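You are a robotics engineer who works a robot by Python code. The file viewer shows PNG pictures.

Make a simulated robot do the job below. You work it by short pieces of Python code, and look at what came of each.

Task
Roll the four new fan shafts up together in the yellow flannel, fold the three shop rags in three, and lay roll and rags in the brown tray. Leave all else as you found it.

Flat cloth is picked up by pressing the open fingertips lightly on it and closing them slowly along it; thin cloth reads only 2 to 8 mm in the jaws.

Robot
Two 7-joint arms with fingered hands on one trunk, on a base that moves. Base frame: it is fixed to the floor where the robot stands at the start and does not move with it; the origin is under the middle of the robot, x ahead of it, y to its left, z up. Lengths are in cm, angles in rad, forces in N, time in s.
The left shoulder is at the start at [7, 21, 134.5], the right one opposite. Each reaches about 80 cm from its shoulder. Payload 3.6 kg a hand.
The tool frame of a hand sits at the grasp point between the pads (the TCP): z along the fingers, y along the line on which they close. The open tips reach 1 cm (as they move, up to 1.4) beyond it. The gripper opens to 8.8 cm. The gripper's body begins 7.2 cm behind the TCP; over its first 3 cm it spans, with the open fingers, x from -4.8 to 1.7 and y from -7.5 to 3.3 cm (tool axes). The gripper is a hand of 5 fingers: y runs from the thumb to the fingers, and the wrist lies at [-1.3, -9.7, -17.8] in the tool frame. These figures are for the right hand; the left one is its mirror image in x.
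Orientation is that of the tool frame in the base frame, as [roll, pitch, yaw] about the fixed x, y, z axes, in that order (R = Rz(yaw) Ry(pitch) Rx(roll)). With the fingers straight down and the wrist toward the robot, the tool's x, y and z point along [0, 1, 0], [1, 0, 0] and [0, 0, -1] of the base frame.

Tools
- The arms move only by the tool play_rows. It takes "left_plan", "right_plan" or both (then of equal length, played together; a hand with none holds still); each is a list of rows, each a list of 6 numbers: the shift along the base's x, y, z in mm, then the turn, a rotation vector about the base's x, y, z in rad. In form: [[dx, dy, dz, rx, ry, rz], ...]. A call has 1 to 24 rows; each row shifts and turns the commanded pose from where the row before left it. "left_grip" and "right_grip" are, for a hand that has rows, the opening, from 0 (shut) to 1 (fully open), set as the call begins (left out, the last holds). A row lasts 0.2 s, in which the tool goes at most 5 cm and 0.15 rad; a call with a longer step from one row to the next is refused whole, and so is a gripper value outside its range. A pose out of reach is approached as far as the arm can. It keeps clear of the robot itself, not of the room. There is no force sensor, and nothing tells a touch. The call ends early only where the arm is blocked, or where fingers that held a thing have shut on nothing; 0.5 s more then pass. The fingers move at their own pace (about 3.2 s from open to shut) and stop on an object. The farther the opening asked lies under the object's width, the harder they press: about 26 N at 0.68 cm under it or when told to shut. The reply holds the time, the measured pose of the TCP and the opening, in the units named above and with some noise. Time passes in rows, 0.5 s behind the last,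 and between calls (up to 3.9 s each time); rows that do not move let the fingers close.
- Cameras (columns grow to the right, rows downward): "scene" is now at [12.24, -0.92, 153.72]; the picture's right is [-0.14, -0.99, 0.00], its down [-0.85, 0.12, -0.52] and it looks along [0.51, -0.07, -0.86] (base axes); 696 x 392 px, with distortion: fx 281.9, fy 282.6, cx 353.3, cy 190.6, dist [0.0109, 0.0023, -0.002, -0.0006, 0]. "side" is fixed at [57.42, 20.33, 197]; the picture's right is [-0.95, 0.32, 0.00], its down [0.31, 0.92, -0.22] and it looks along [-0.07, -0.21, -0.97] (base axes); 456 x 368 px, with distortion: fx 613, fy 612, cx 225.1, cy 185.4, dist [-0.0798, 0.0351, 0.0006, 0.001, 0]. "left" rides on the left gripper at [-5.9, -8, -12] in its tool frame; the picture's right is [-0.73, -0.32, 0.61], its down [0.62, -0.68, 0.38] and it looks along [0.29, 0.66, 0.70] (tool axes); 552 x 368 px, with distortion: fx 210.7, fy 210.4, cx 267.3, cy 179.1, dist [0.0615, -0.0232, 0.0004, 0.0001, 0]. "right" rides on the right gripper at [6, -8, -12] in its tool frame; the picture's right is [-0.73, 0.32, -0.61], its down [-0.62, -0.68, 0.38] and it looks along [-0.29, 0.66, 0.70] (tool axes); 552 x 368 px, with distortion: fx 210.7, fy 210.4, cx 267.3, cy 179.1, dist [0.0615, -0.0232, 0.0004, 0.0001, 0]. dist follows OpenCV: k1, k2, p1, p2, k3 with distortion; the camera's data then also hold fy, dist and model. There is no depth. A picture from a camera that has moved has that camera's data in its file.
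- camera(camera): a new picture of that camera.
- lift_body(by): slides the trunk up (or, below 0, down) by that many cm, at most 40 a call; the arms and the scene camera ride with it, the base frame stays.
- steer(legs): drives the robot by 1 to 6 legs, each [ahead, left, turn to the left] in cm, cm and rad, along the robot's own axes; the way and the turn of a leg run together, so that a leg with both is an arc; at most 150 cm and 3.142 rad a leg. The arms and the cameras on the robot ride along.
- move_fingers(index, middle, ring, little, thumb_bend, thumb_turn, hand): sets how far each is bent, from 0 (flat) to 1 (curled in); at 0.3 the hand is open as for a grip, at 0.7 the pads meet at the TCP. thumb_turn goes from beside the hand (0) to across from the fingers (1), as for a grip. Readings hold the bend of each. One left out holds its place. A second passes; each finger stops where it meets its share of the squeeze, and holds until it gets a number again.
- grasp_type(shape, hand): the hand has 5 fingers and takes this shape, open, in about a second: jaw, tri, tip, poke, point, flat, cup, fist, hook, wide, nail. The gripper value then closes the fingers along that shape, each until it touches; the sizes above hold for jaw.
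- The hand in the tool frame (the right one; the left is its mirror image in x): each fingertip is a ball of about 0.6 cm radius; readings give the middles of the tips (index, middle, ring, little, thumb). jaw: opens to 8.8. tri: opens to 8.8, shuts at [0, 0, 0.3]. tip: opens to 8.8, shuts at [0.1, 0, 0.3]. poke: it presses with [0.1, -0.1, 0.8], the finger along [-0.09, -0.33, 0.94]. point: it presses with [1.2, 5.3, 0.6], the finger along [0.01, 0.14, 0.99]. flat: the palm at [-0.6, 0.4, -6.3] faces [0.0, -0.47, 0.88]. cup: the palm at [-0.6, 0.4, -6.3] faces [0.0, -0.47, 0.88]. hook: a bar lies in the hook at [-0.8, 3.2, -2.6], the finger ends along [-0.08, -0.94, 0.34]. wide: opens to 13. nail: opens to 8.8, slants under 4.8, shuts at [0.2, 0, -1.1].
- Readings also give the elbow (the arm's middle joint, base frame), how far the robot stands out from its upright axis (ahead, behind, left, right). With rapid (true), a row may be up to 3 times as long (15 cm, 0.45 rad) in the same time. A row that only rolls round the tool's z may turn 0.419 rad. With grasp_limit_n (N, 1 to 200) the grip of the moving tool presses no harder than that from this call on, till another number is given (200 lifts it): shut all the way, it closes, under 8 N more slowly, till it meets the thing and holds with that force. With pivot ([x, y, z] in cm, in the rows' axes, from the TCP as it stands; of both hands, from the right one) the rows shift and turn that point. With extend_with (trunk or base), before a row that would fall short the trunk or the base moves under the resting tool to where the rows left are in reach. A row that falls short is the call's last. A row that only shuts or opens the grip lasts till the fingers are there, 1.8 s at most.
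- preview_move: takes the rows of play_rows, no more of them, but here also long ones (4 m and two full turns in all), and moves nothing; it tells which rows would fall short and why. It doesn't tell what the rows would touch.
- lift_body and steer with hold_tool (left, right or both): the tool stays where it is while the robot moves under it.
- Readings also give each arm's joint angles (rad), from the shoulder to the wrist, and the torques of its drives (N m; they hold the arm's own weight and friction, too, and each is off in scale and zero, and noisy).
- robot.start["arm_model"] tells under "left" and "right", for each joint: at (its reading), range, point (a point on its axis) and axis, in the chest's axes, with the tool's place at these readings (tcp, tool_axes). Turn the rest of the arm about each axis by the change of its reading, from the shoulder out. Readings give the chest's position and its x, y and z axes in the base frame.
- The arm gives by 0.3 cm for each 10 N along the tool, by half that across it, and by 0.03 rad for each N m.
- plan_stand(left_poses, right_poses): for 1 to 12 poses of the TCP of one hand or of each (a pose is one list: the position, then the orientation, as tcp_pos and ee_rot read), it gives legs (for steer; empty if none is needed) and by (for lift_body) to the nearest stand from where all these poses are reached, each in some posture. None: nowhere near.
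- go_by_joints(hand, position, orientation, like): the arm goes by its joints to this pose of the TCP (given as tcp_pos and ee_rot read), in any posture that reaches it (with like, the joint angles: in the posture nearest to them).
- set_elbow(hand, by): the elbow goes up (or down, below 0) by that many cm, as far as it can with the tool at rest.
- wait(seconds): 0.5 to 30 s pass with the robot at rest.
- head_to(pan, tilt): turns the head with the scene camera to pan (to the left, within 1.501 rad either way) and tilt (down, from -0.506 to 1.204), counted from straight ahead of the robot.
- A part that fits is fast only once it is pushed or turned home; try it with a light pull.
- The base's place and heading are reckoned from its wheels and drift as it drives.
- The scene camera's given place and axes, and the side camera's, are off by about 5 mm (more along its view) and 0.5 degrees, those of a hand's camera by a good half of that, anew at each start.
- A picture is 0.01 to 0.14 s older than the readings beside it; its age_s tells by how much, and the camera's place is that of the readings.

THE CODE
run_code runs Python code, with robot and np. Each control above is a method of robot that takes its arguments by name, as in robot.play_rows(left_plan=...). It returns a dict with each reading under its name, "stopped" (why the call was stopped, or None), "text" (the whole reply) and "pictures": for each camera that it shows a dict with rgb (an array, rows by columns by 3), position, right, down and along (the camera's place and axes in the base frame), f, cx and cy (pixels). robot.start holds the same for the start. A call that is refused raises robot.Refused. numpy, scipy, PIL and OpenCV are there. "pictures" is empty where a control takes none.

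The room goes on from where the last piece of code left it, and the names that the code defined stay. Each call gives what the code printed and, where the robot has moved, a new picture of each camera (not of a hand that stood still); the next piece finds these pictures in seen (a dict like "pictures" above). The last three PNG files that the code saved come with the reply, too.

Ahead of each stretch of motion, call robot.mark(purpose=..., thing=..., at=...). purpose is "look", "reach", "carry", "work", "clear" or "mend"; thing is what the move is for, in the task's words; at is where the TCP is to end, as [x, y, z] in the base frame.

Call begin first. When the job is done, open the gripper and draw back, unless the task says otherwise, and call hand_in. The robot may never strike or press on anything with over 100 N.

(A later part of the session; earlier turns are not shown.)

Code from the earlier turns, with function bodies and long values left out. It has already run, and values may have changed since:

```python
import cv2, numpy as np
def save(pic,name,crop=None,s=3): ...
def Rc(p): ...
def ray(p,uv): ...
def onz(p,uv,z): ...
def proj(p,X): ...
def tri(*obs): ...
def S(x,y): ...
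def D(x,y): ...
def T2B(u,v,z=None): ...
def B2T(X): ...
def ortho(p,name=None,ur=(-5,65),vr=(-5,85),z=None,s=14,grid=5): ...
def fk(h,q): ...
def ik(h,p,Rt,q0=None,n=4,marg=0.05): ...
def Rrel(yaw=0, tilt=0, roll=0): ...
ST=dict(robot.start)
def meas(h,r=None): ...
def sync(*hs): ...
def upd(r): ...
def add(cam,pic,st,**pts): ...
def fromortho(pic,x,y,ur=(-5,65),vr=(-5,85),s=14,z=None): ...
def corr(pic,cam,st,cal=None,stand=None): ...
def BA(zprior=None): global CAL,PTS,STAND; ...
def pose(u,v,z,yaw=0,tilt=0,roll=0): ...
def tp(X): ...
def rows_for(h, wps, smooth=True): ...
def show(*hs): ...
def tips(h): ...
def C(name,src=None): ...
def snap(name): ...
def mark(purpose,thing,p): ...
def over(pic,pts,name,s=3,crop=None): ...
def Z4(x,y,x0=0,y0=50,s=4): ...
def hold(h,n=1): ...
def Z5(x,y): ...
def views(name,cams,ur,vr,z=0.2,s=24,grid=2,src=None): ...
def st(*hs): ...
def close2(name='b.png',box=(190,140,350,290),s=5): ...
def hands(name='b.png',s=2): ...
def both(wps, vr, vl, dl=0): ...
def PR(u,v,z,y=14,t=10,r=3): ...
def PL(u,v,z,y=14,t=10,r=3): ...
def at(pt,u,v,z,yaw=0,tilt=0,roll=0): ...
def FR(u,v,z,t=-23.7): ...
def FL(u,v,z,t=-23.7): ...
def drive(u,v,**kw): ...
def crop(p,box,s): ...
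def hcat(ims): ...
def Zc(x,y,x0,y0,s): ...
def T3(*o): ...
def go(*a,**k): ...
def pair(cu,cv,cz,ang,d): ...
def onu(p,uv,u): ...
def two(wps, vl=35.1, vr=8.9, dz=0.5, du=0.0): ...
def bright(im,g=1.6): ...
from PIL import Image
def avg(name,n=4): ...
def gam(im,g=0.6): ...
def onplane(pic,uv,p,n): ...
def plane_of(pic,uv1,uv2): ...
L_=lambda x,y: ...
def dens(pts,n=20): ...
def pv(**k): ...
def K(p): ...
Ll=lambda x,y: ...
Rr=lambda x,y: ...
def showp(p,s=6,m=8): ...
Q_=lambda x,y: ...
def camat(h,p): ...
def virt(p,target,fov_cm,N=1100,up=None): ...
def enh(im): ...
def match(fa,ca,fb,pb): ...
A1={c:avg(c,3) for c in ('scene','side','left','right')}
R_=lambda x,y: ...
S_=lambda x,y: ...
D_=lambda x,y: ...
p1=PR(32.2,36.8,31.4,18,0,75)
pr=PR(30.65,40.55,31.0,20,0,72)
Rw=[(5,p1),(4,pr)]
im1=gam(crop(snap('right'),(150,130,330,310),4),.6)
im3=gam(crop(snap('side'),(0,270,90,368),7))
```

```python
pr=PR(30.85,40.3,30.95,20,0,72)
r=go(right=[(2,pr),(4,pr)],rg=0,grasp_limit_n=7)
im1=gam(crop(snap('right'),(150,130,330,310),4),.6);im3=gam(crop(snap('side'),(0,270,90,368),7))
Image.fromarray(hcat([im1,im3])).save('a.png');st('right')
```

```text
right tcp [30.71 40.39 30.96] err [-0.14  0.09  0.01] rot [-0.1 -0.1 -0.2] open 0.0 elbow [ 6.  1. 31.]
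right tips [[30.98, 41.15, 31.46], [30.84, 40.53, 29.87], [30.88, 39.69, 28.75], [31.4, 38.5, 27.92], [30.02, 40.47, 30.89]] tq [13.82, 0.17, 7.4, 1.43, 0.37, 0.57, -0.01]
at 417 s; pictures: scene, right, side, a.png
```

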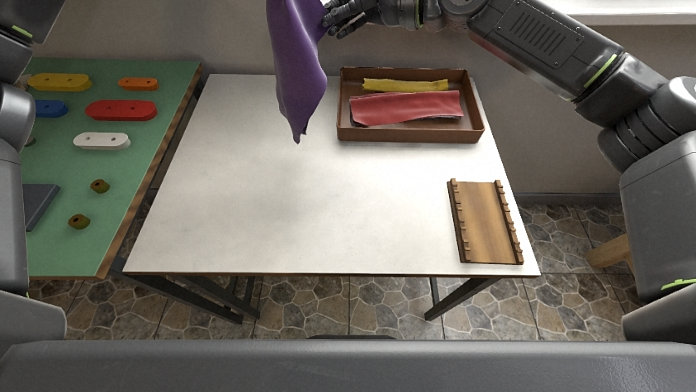

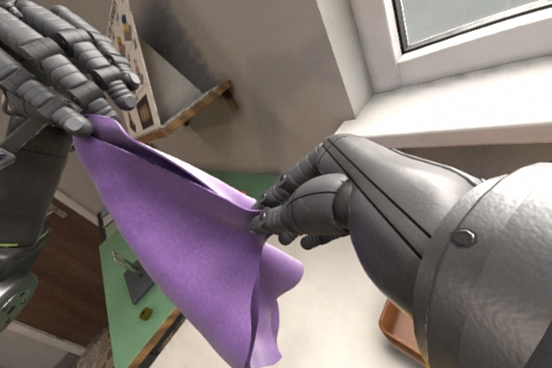

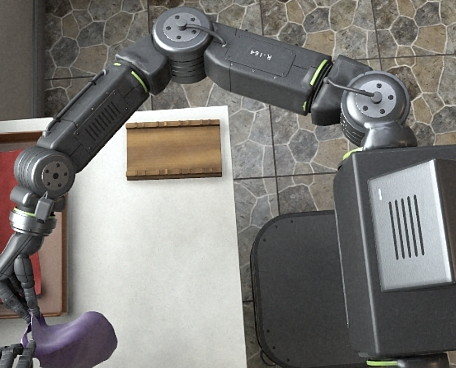

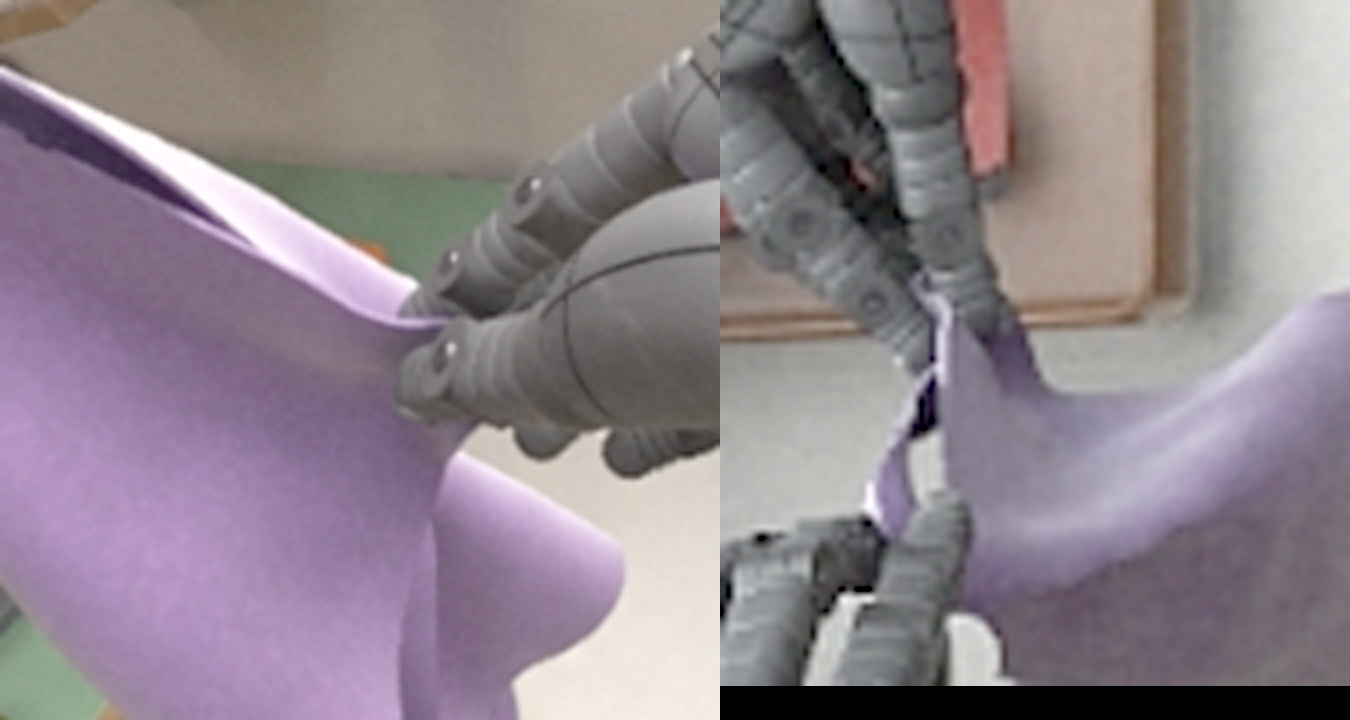

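```python
Lw=[(8,PL(28,45.5,41.5,52,-38,8)),(8,PL(27,44.3,40.7,14,-28,20))]
Rw=[(8,PR(29,35,40,8,-25,40)),(8,PR(27,36,48,22,-46,5))]
print(pv(left=Lw,right=Rw));assert 'every row' in pv(left=Lw,right=Rw)[0]
mark('work','purple shop rag',Rw[-1][1])
r=go(left=Lw,right=Rw)
print(ST['right_joint angles'],ST['left_joint angles'])
A1={c:avg(c,1) for c in ('scene','side','left','right')}
Image.fromarray(hcat([gam(crop(A1['left'],(200,60,552,368),2.2),.6),gam(crop(A1['right'],(0,60,352,368),2.2),.6)])).save('a.png')
Image.fromarray(hcat([gam(crop(A1['scene'],(265,0,385,140),7),.6),gam(crop(A1['side'],(0,250,130,368),6))])).save('b.png')
```

```text
['every row is in reach']
left tcp [26.95 44.38 40.59] err [-0.05  0.08 -0.11] rot [-0.1 -0.3 -0. ] open 0.0 elbow [-2. 80. 44.]
right tcp [26.83 36.02 48.04] err [-0.17  0.02  0.04] rot [-0.2  0.  -0. ] open 0.0 elbow [-0. -1. 51.]
[2.25, 0.648, -1.71, 1.983, 0.796, -0.871, 1.47] [2.028, 0.922, -1.585, 2.002, 1.203, -0.81, 1.157]
at 425 s; pictures: scene, right, left, side, a.png, b.png
```

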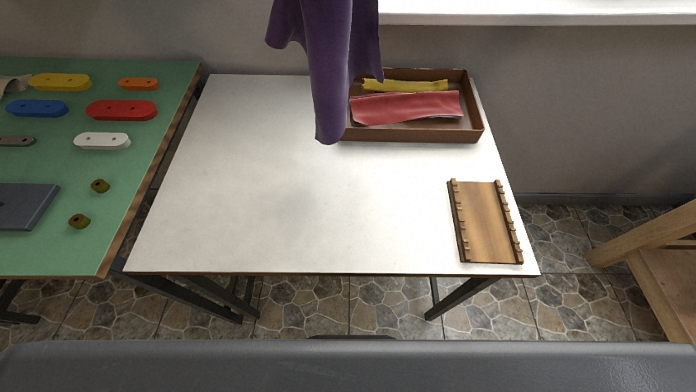

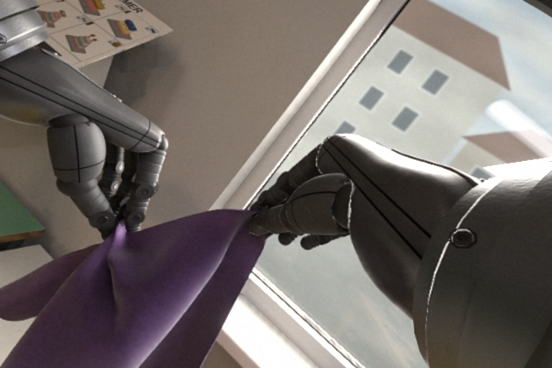

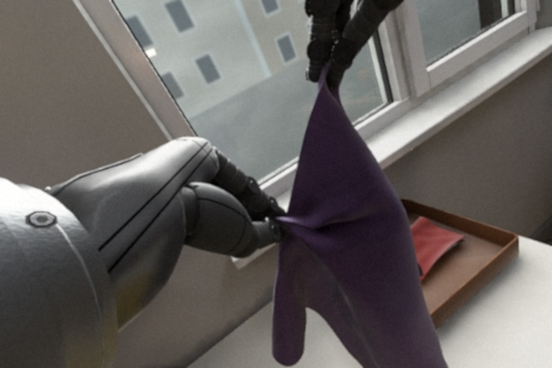

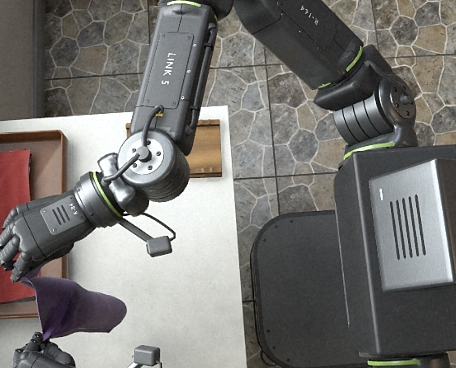

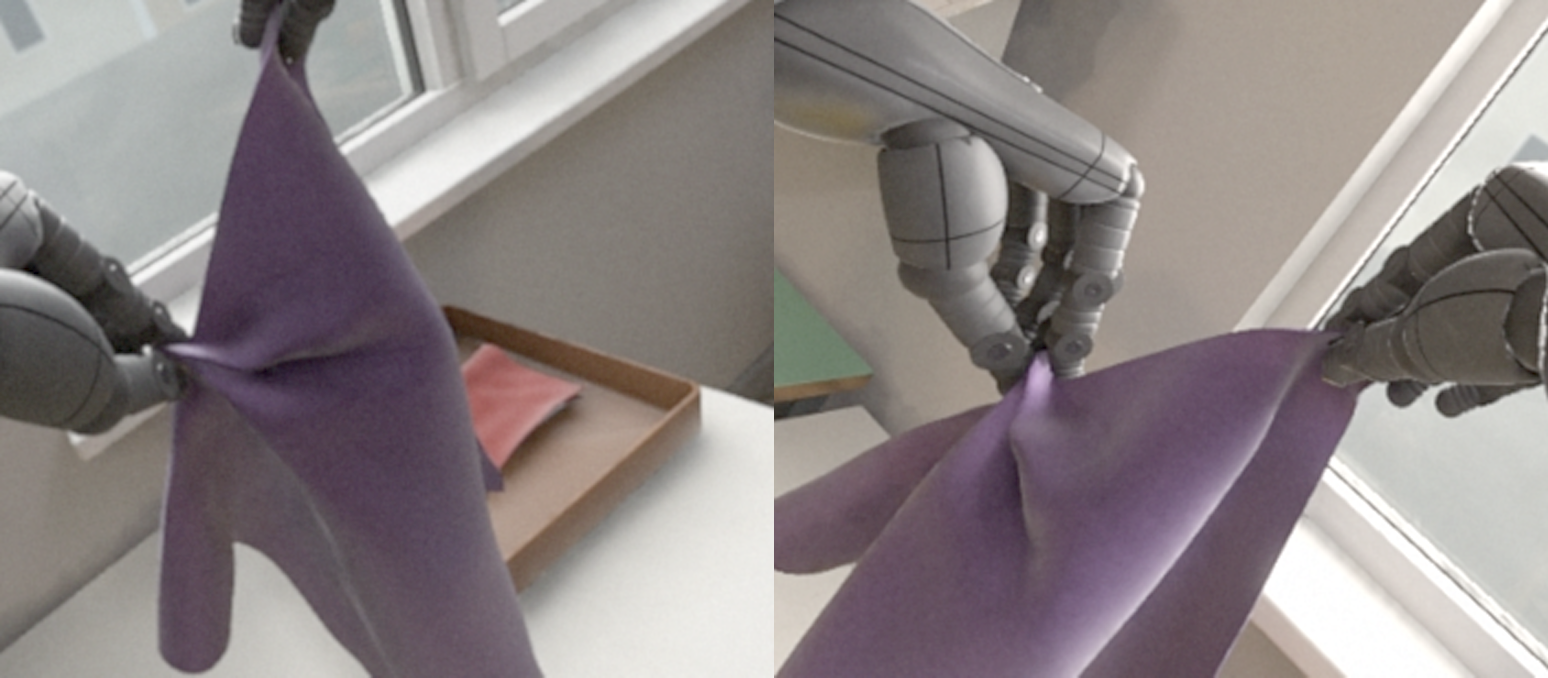

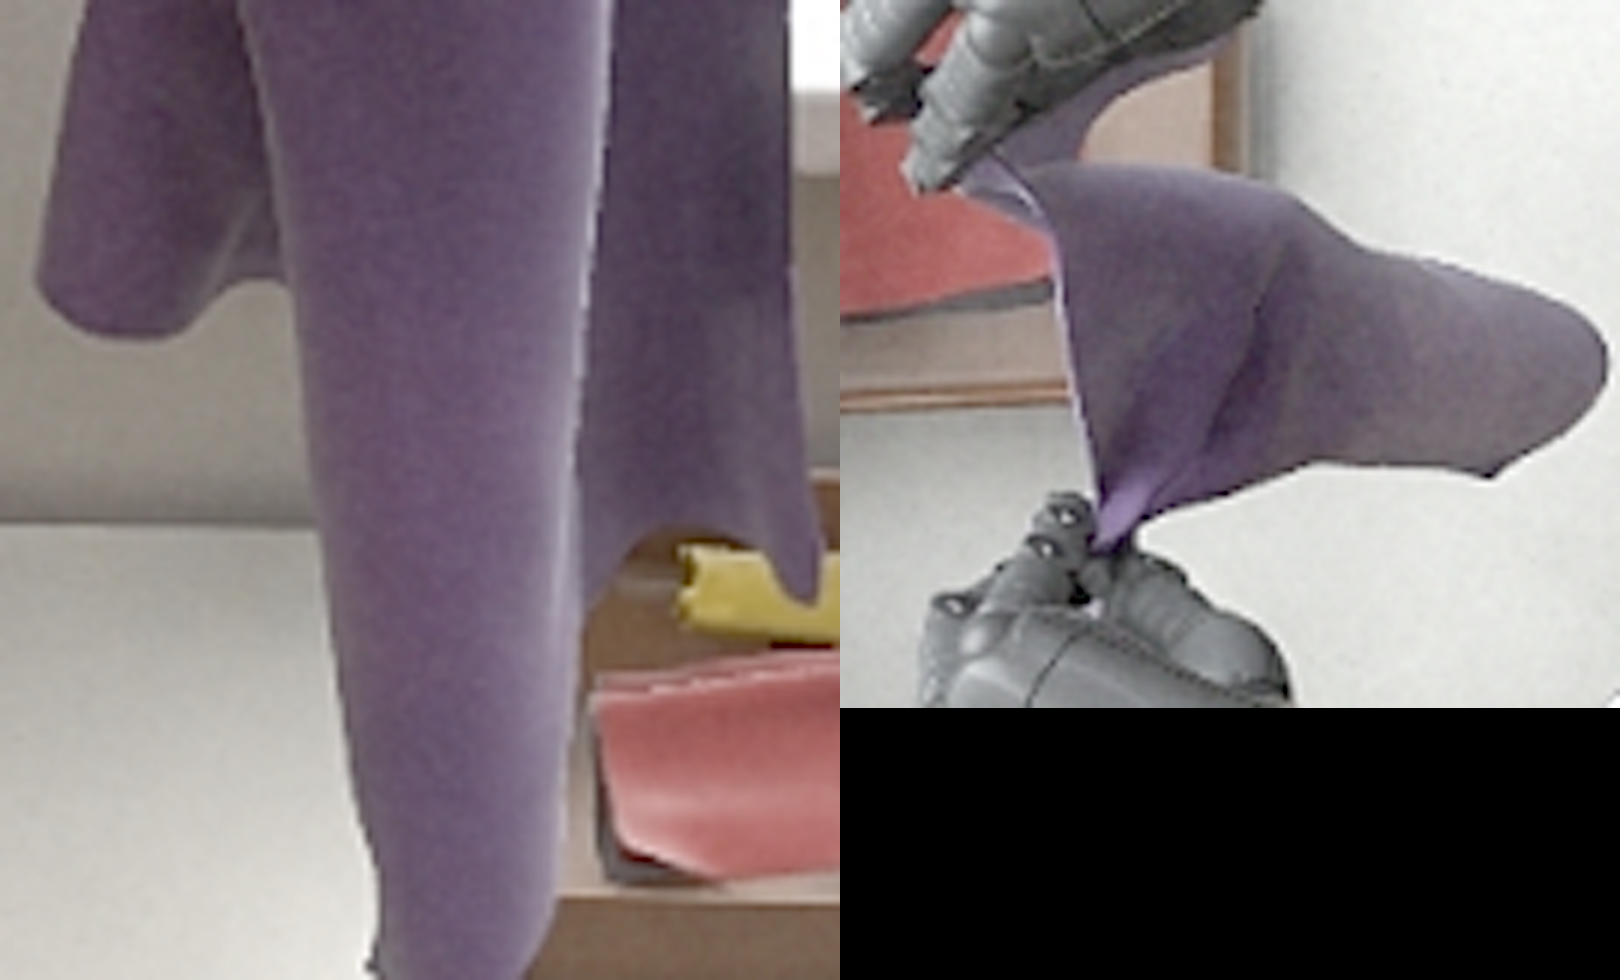

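```python
pl=PL(27,52,22.5,0,0,85)
Lw=[(4,PL(27,45.2,40.2,10,-27,23)),(6,PL(27,52,33,4,-14,52)),(7,pl)]
print(pv(left=Lw));assert 'every row' in pv(left=Lw)[0]
mark('reach','purple shop rag',pl)
r=go(left=Lw,lg=4.4)
```

```text
['every row is in reach']
left tcp [27.   52.08 22.36] err [ 0.    0.08 -0.14] rot [ 0.1 -0.1 -0.1] open 4.32 elbow [-9. 83. 24.]
at 430 s; pictures: scene, left, side
```

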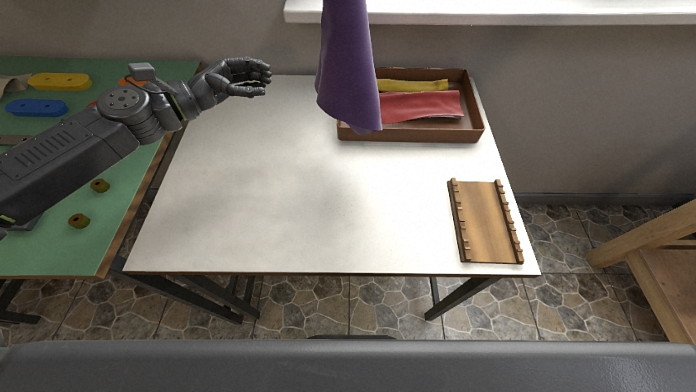

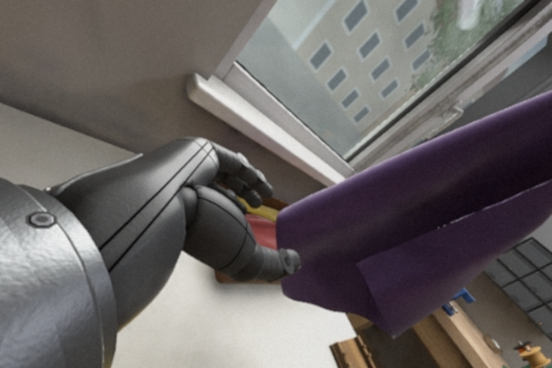

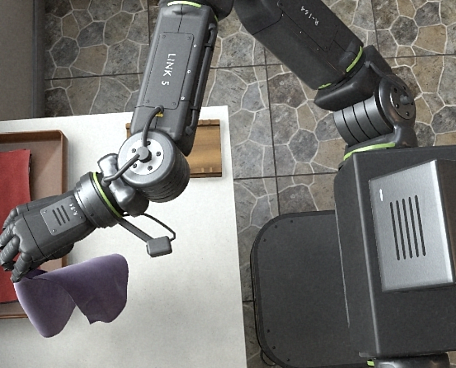

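```python
A1={c:avg(c,3) for c in ('scene','side','left','right')}
Image.fromarray(gam(crop(A1['left'],(252,60,552,330),4),.55)).save('a.png')
Image.fromarray(hcat([gam(crop(A1['scene'],(275,0,415,150),6),.6),gam(crop(A1['side'],(0,240,140,368),6))])).save('b.png')
```

```text
at 433 s; pictures: a.png, b.png
```

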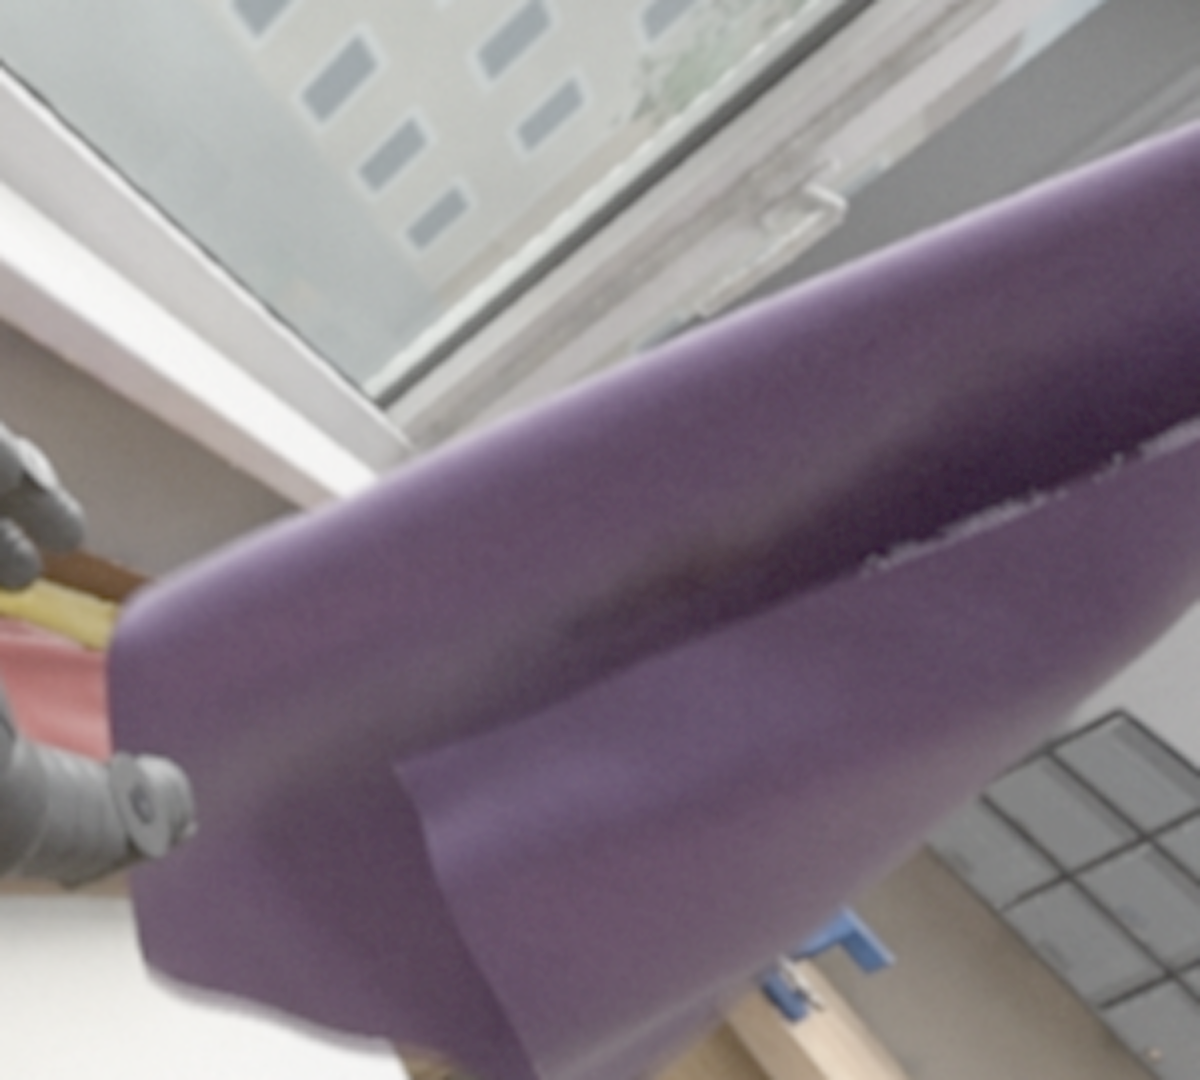

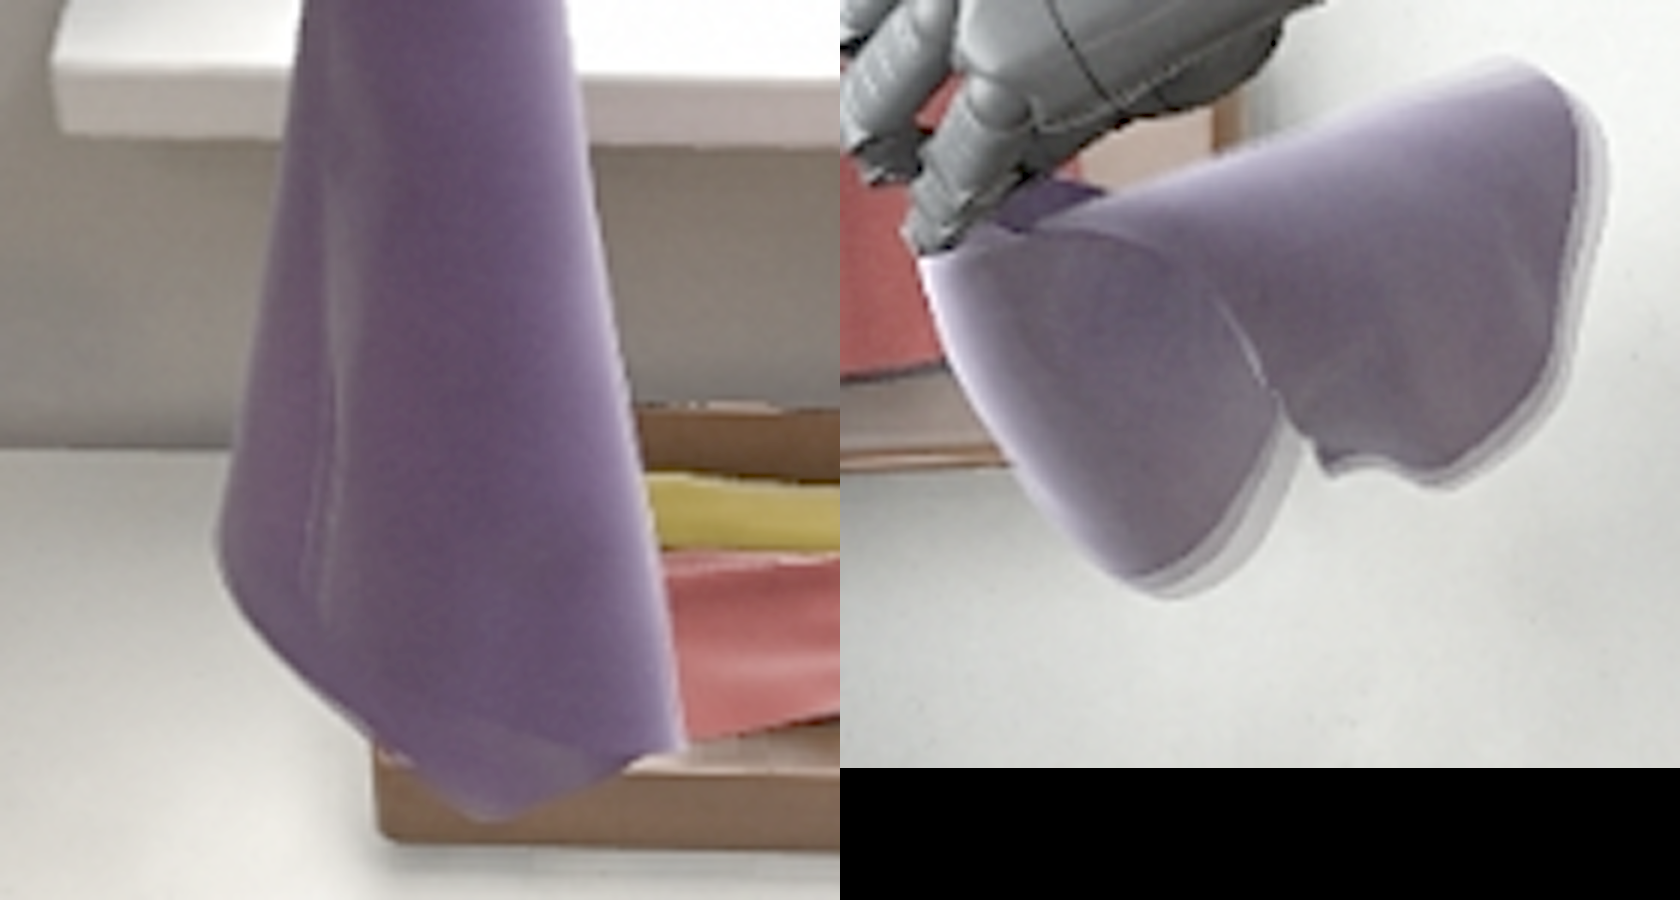

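```python
A1={c:avg(c,3) for c in ('scene','side','left','right')}
Image.fromarray(gam(crop(A1['right'],(40,170,330,368),5),.5)).save('a.png')
Image.fromarray(gam(crop(A1['side'],(0,240,140,350),10),.7)).save('b.png')
Image.fromarray(gam(crop(A1['left'],(252,40,552,368),3.5),.5)).save('c.png')
```

```text
at 436 s; pictures: a.png, b.png, c.png
```

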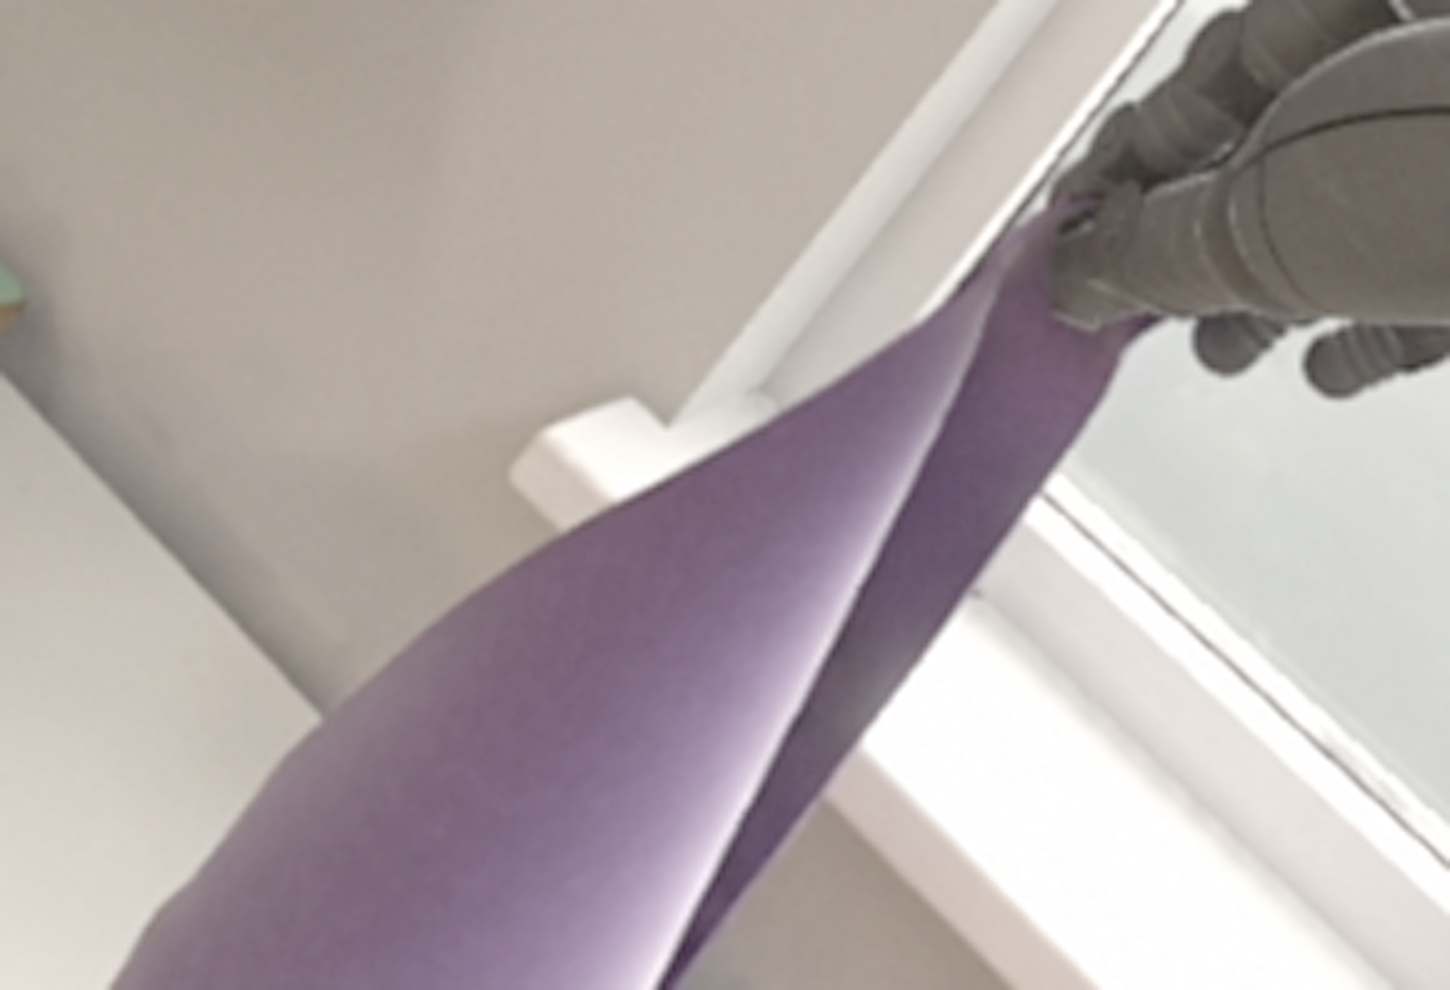

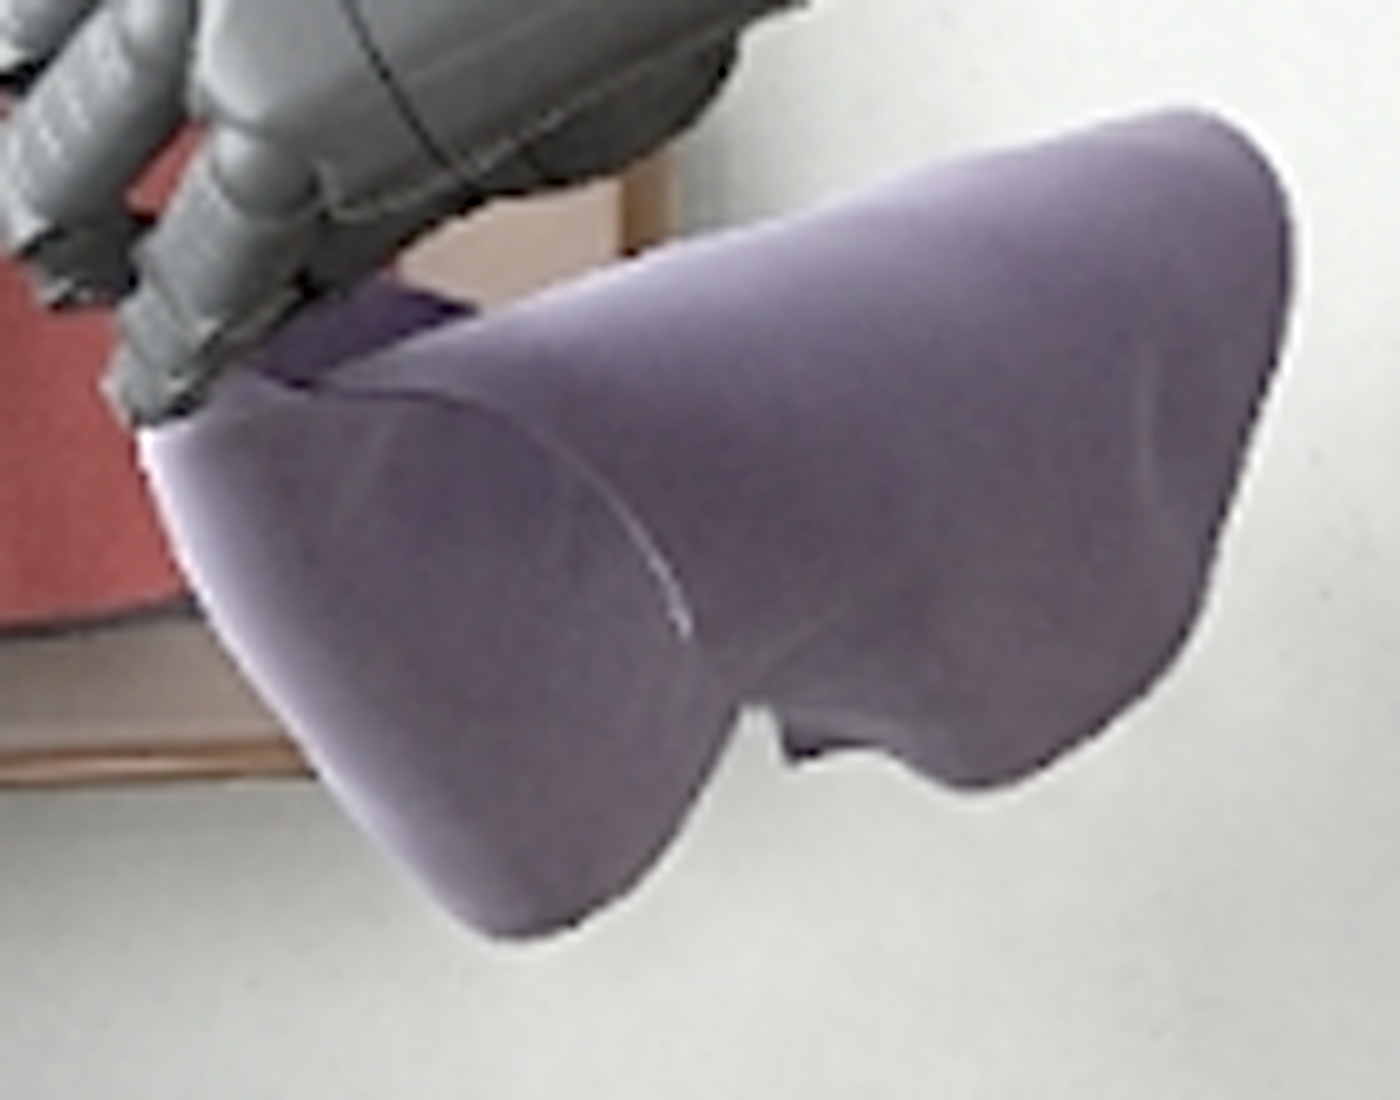

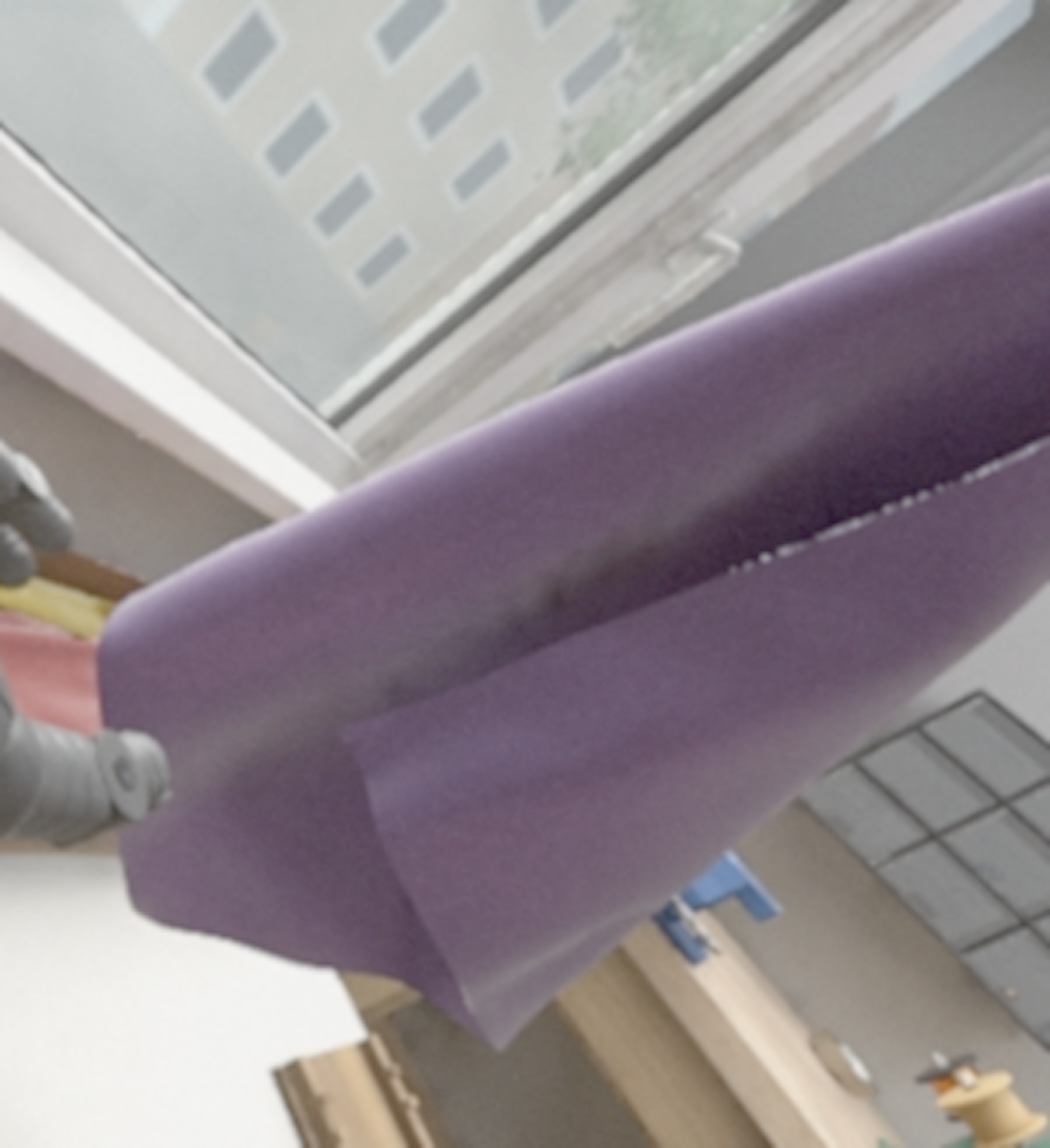

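```python
L_=lambda x,y:(A1['left'],Zc(x,y,252,40,3.5));D_=lambda x,y:(A1['side'],Zc(x,y,0,240,10))
c=T3(L_(345,732),D_(786,768));print(np.linalg.norm(c-[26.9,36,48]))
match(L_,[(345,732),(370,790),(385,850),(420,920),(468,1005),(500,1050)],D_,[(870,752),(980,792),(1100,735),(1200,610)])
match(L_,[(345,732),(550,650),(740,568),(1045,440)],D_,[(620,515),(690,635)])
for z in (17,20,23):print(z,[onplane(*D_(*q),np.array([0,0,z]),np.array([0,0,1.])).round(1).tolist() for q in [(745,710),(650,880),(520,940)]])
for yr in (70,85):
    pr=PR(27,36,48,yr,-46,5)
    print(yr,pv(right=[(10,pr)],left=[(10,PL(24,44,22,15,0,85))]))
```

```text
[25.93 41.13 22.89] [0.11, 0.11]
25.646262354561944
(870, 752) [362. 771.] [24.78 40.98 22.61] [0.0, 0.0]
(980, 792) [381. 833.] [23.16 41.7  22.34] [0.01, 0.01]
(1100, 735) [419. 917.] [21.36 40.93 21.76] [0.0, 0.0]
(1200, 610) [460. 991.] [19.83 39.08 21.04] [0.01, 0.01]
(620, 515) [1045.  440.] [24.1  38.14 38.85] [0.26, 0.26]
(690, 635) [1045.  440.] [23.59 39.76 38.18] [0.05, 0.05]
17 [[28.1, 40.0, 17.0], [29.7, 42.6, 17.0], [31.9, 43.5, 17.0]]
20 [[27.3, 40.1, 20.0], [28.9, 42.7, 20.0], [31.0, 43.5, 20.0]]
23 [[26.6, 40.2, 23.0], [28.2, 42.7, 23.0], [30.2, 43.5, 23.0]]
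70 ['every row is in reach']
85 ['every row is in reach']
at 436 s; pictures: scene, side
```

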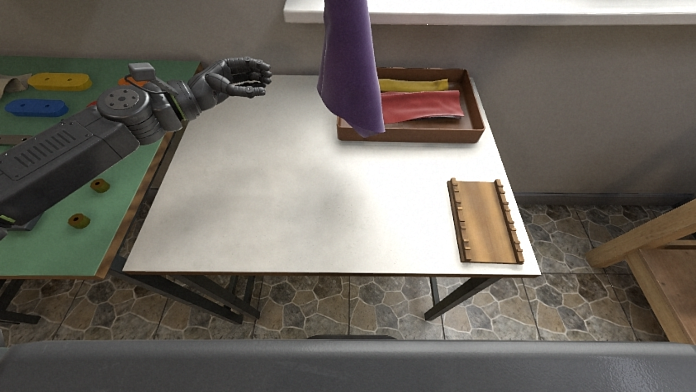

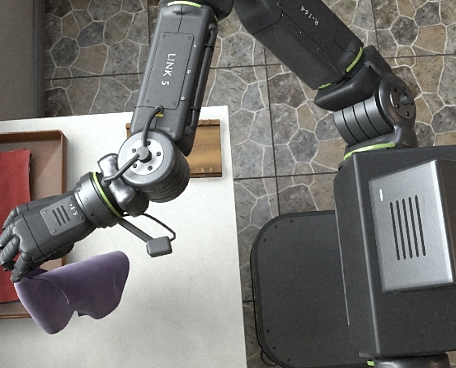

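```python
pr=PR(29,36,48,62,-46,5);pl=PL(25.3,47.3,24,12,0,85)
assert 'every row' in pv(right=[(8,pr)],left=[(8,pl)])[0]
mark('reach','purple shop rag',pl)
r=go(right=[(8,pr)],left=[(8,pl)],lg=3.0)
```

```text
left tcp [25.32 47.38 23.86] err [ 0.02  0.08 -0.14] rot [0.1 0.2 0.1] open 3.06 elbow [-6. 81. 23.]
right tcp [28.9  35.97 48.  ] err [-0.1  -0.03  0.  ] rot [ 0.2 -0.1 -0.1] open 0.0 elbow [ 4. -2. 42.]
at 438 s; pictures: scene, right, left, side
```

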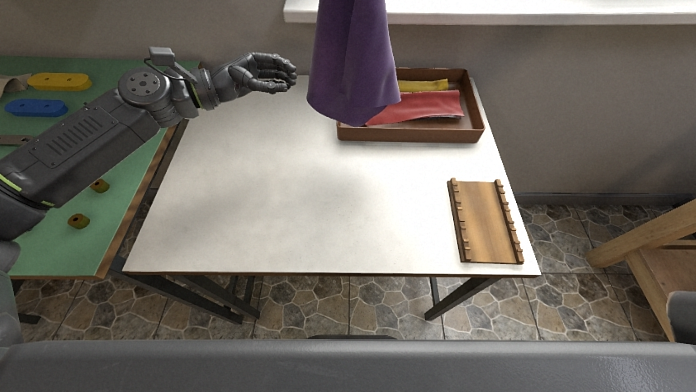

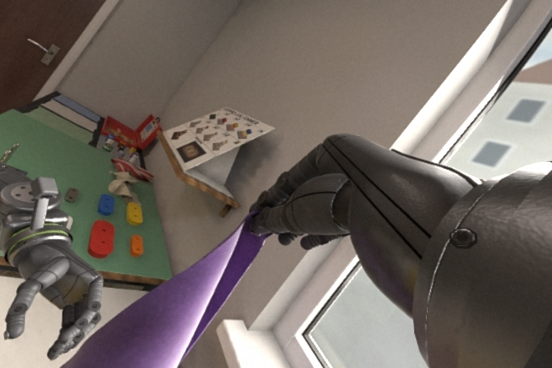

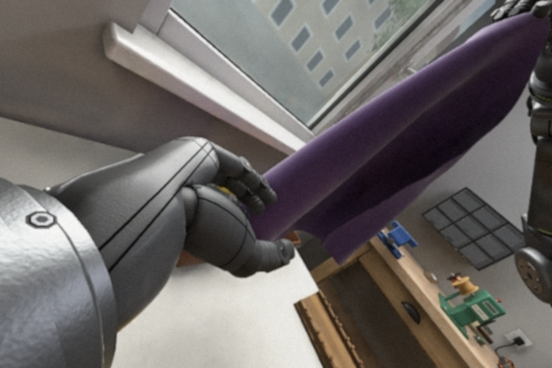

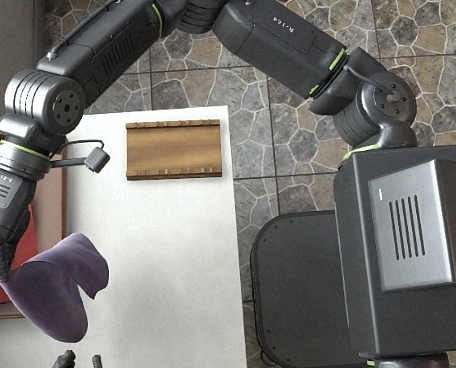

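```python
A1={c:avg(c,3) for c in ('scene','side','left')}
Image.fromarray(gam(crop(A1['left'],(232,100,472,320),5),.5)).save('a.png')
Image.fromarray(hcat([gam(crop(A1['scene'],(265,0,405,150),6),.6),gam(crop(A1['side'],(0,255,130,368),7))])).save('b.png')
```

```text
at 441 s; pictures: a.png, b.png
```

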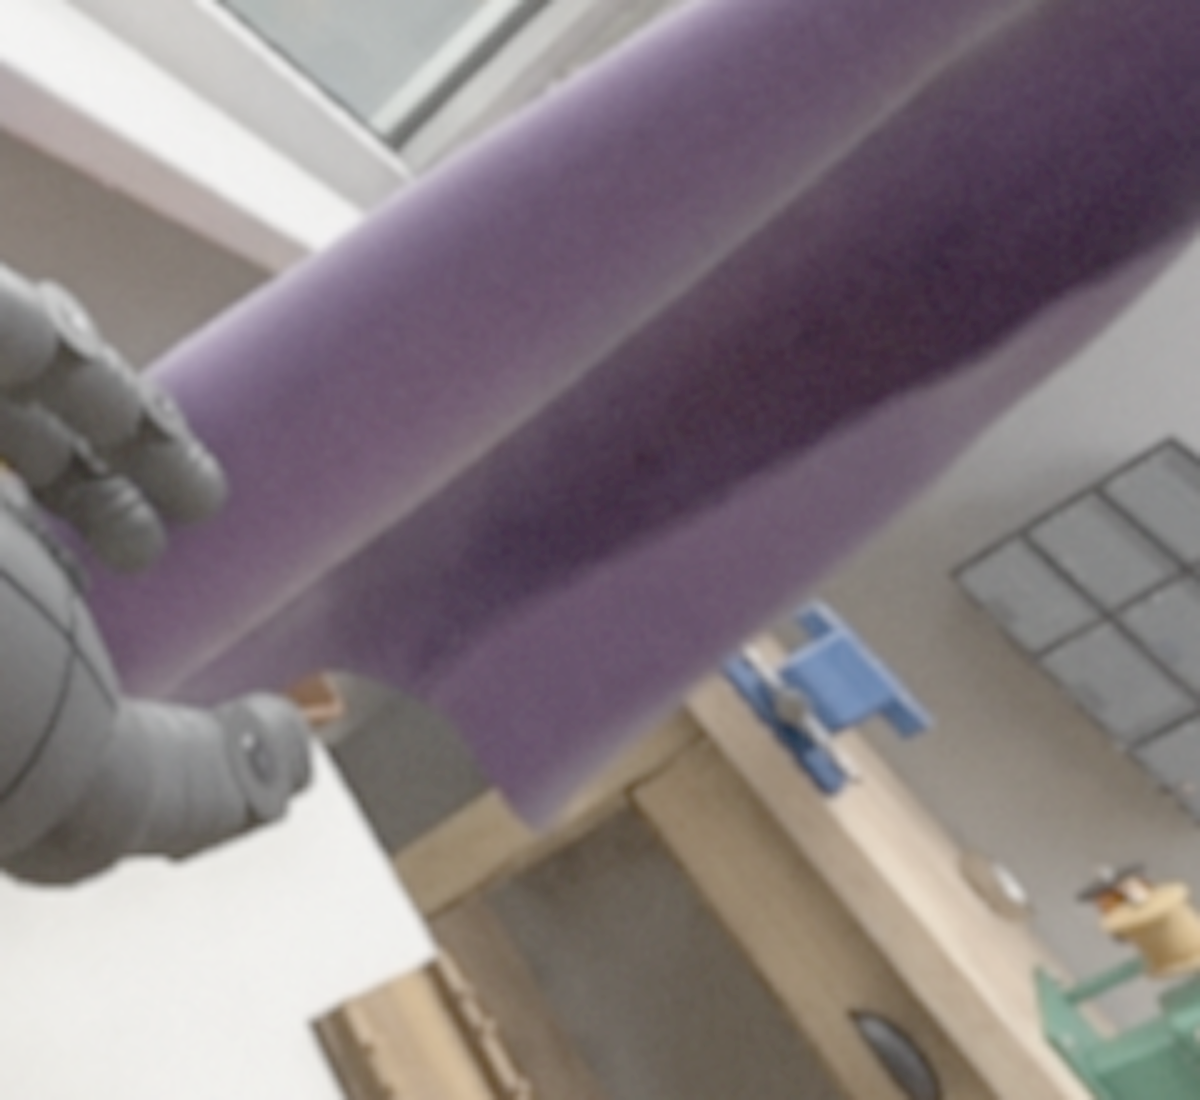

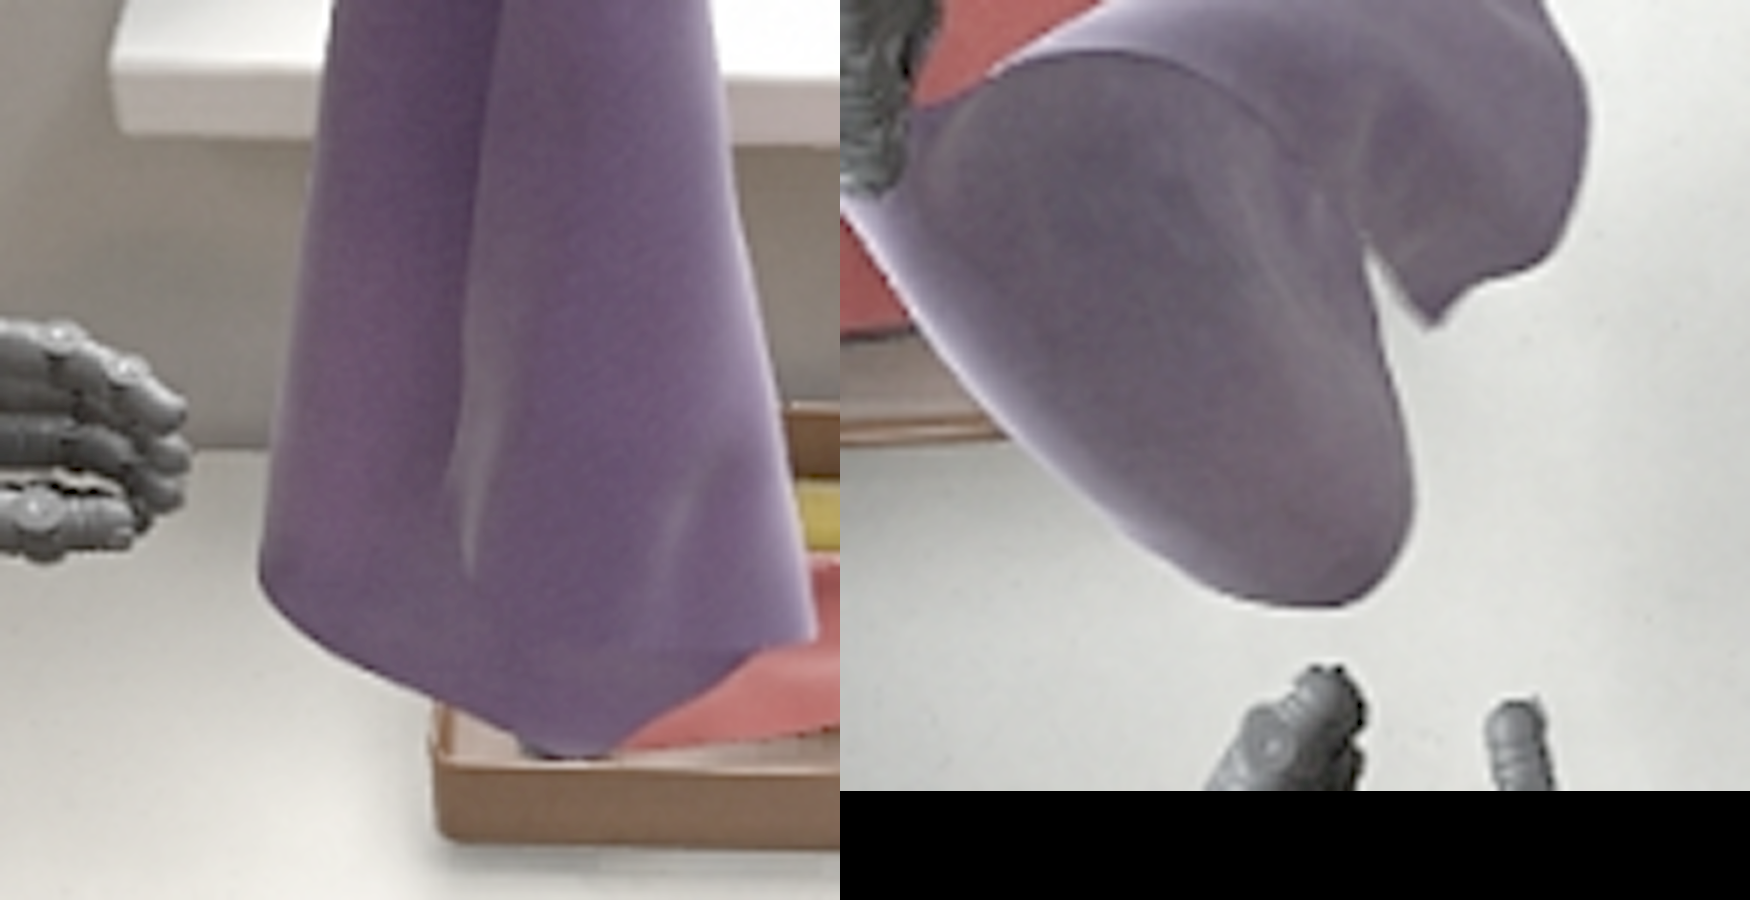

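```python
A1={c:avg(c,4) for c in ('scene','side','left')}
def con(im):
    x=im.astype(np.float32);return np.clip((x-10)/100.,0,1).__pow__(.8).__mul__(255).astype(np.uint8)
Image.fromarray(con(crop(A1['left'],(272,160,412,280),9))).save('a.png')
Image.fromarray(hcat([con(crop(A1['scene'],(300,50,405,135),8)),gam(crop(A1['side'],(45,255,120,350),9))])).save('b.png')
```

```text
at 441 s; pictures: a.png, b.png
```

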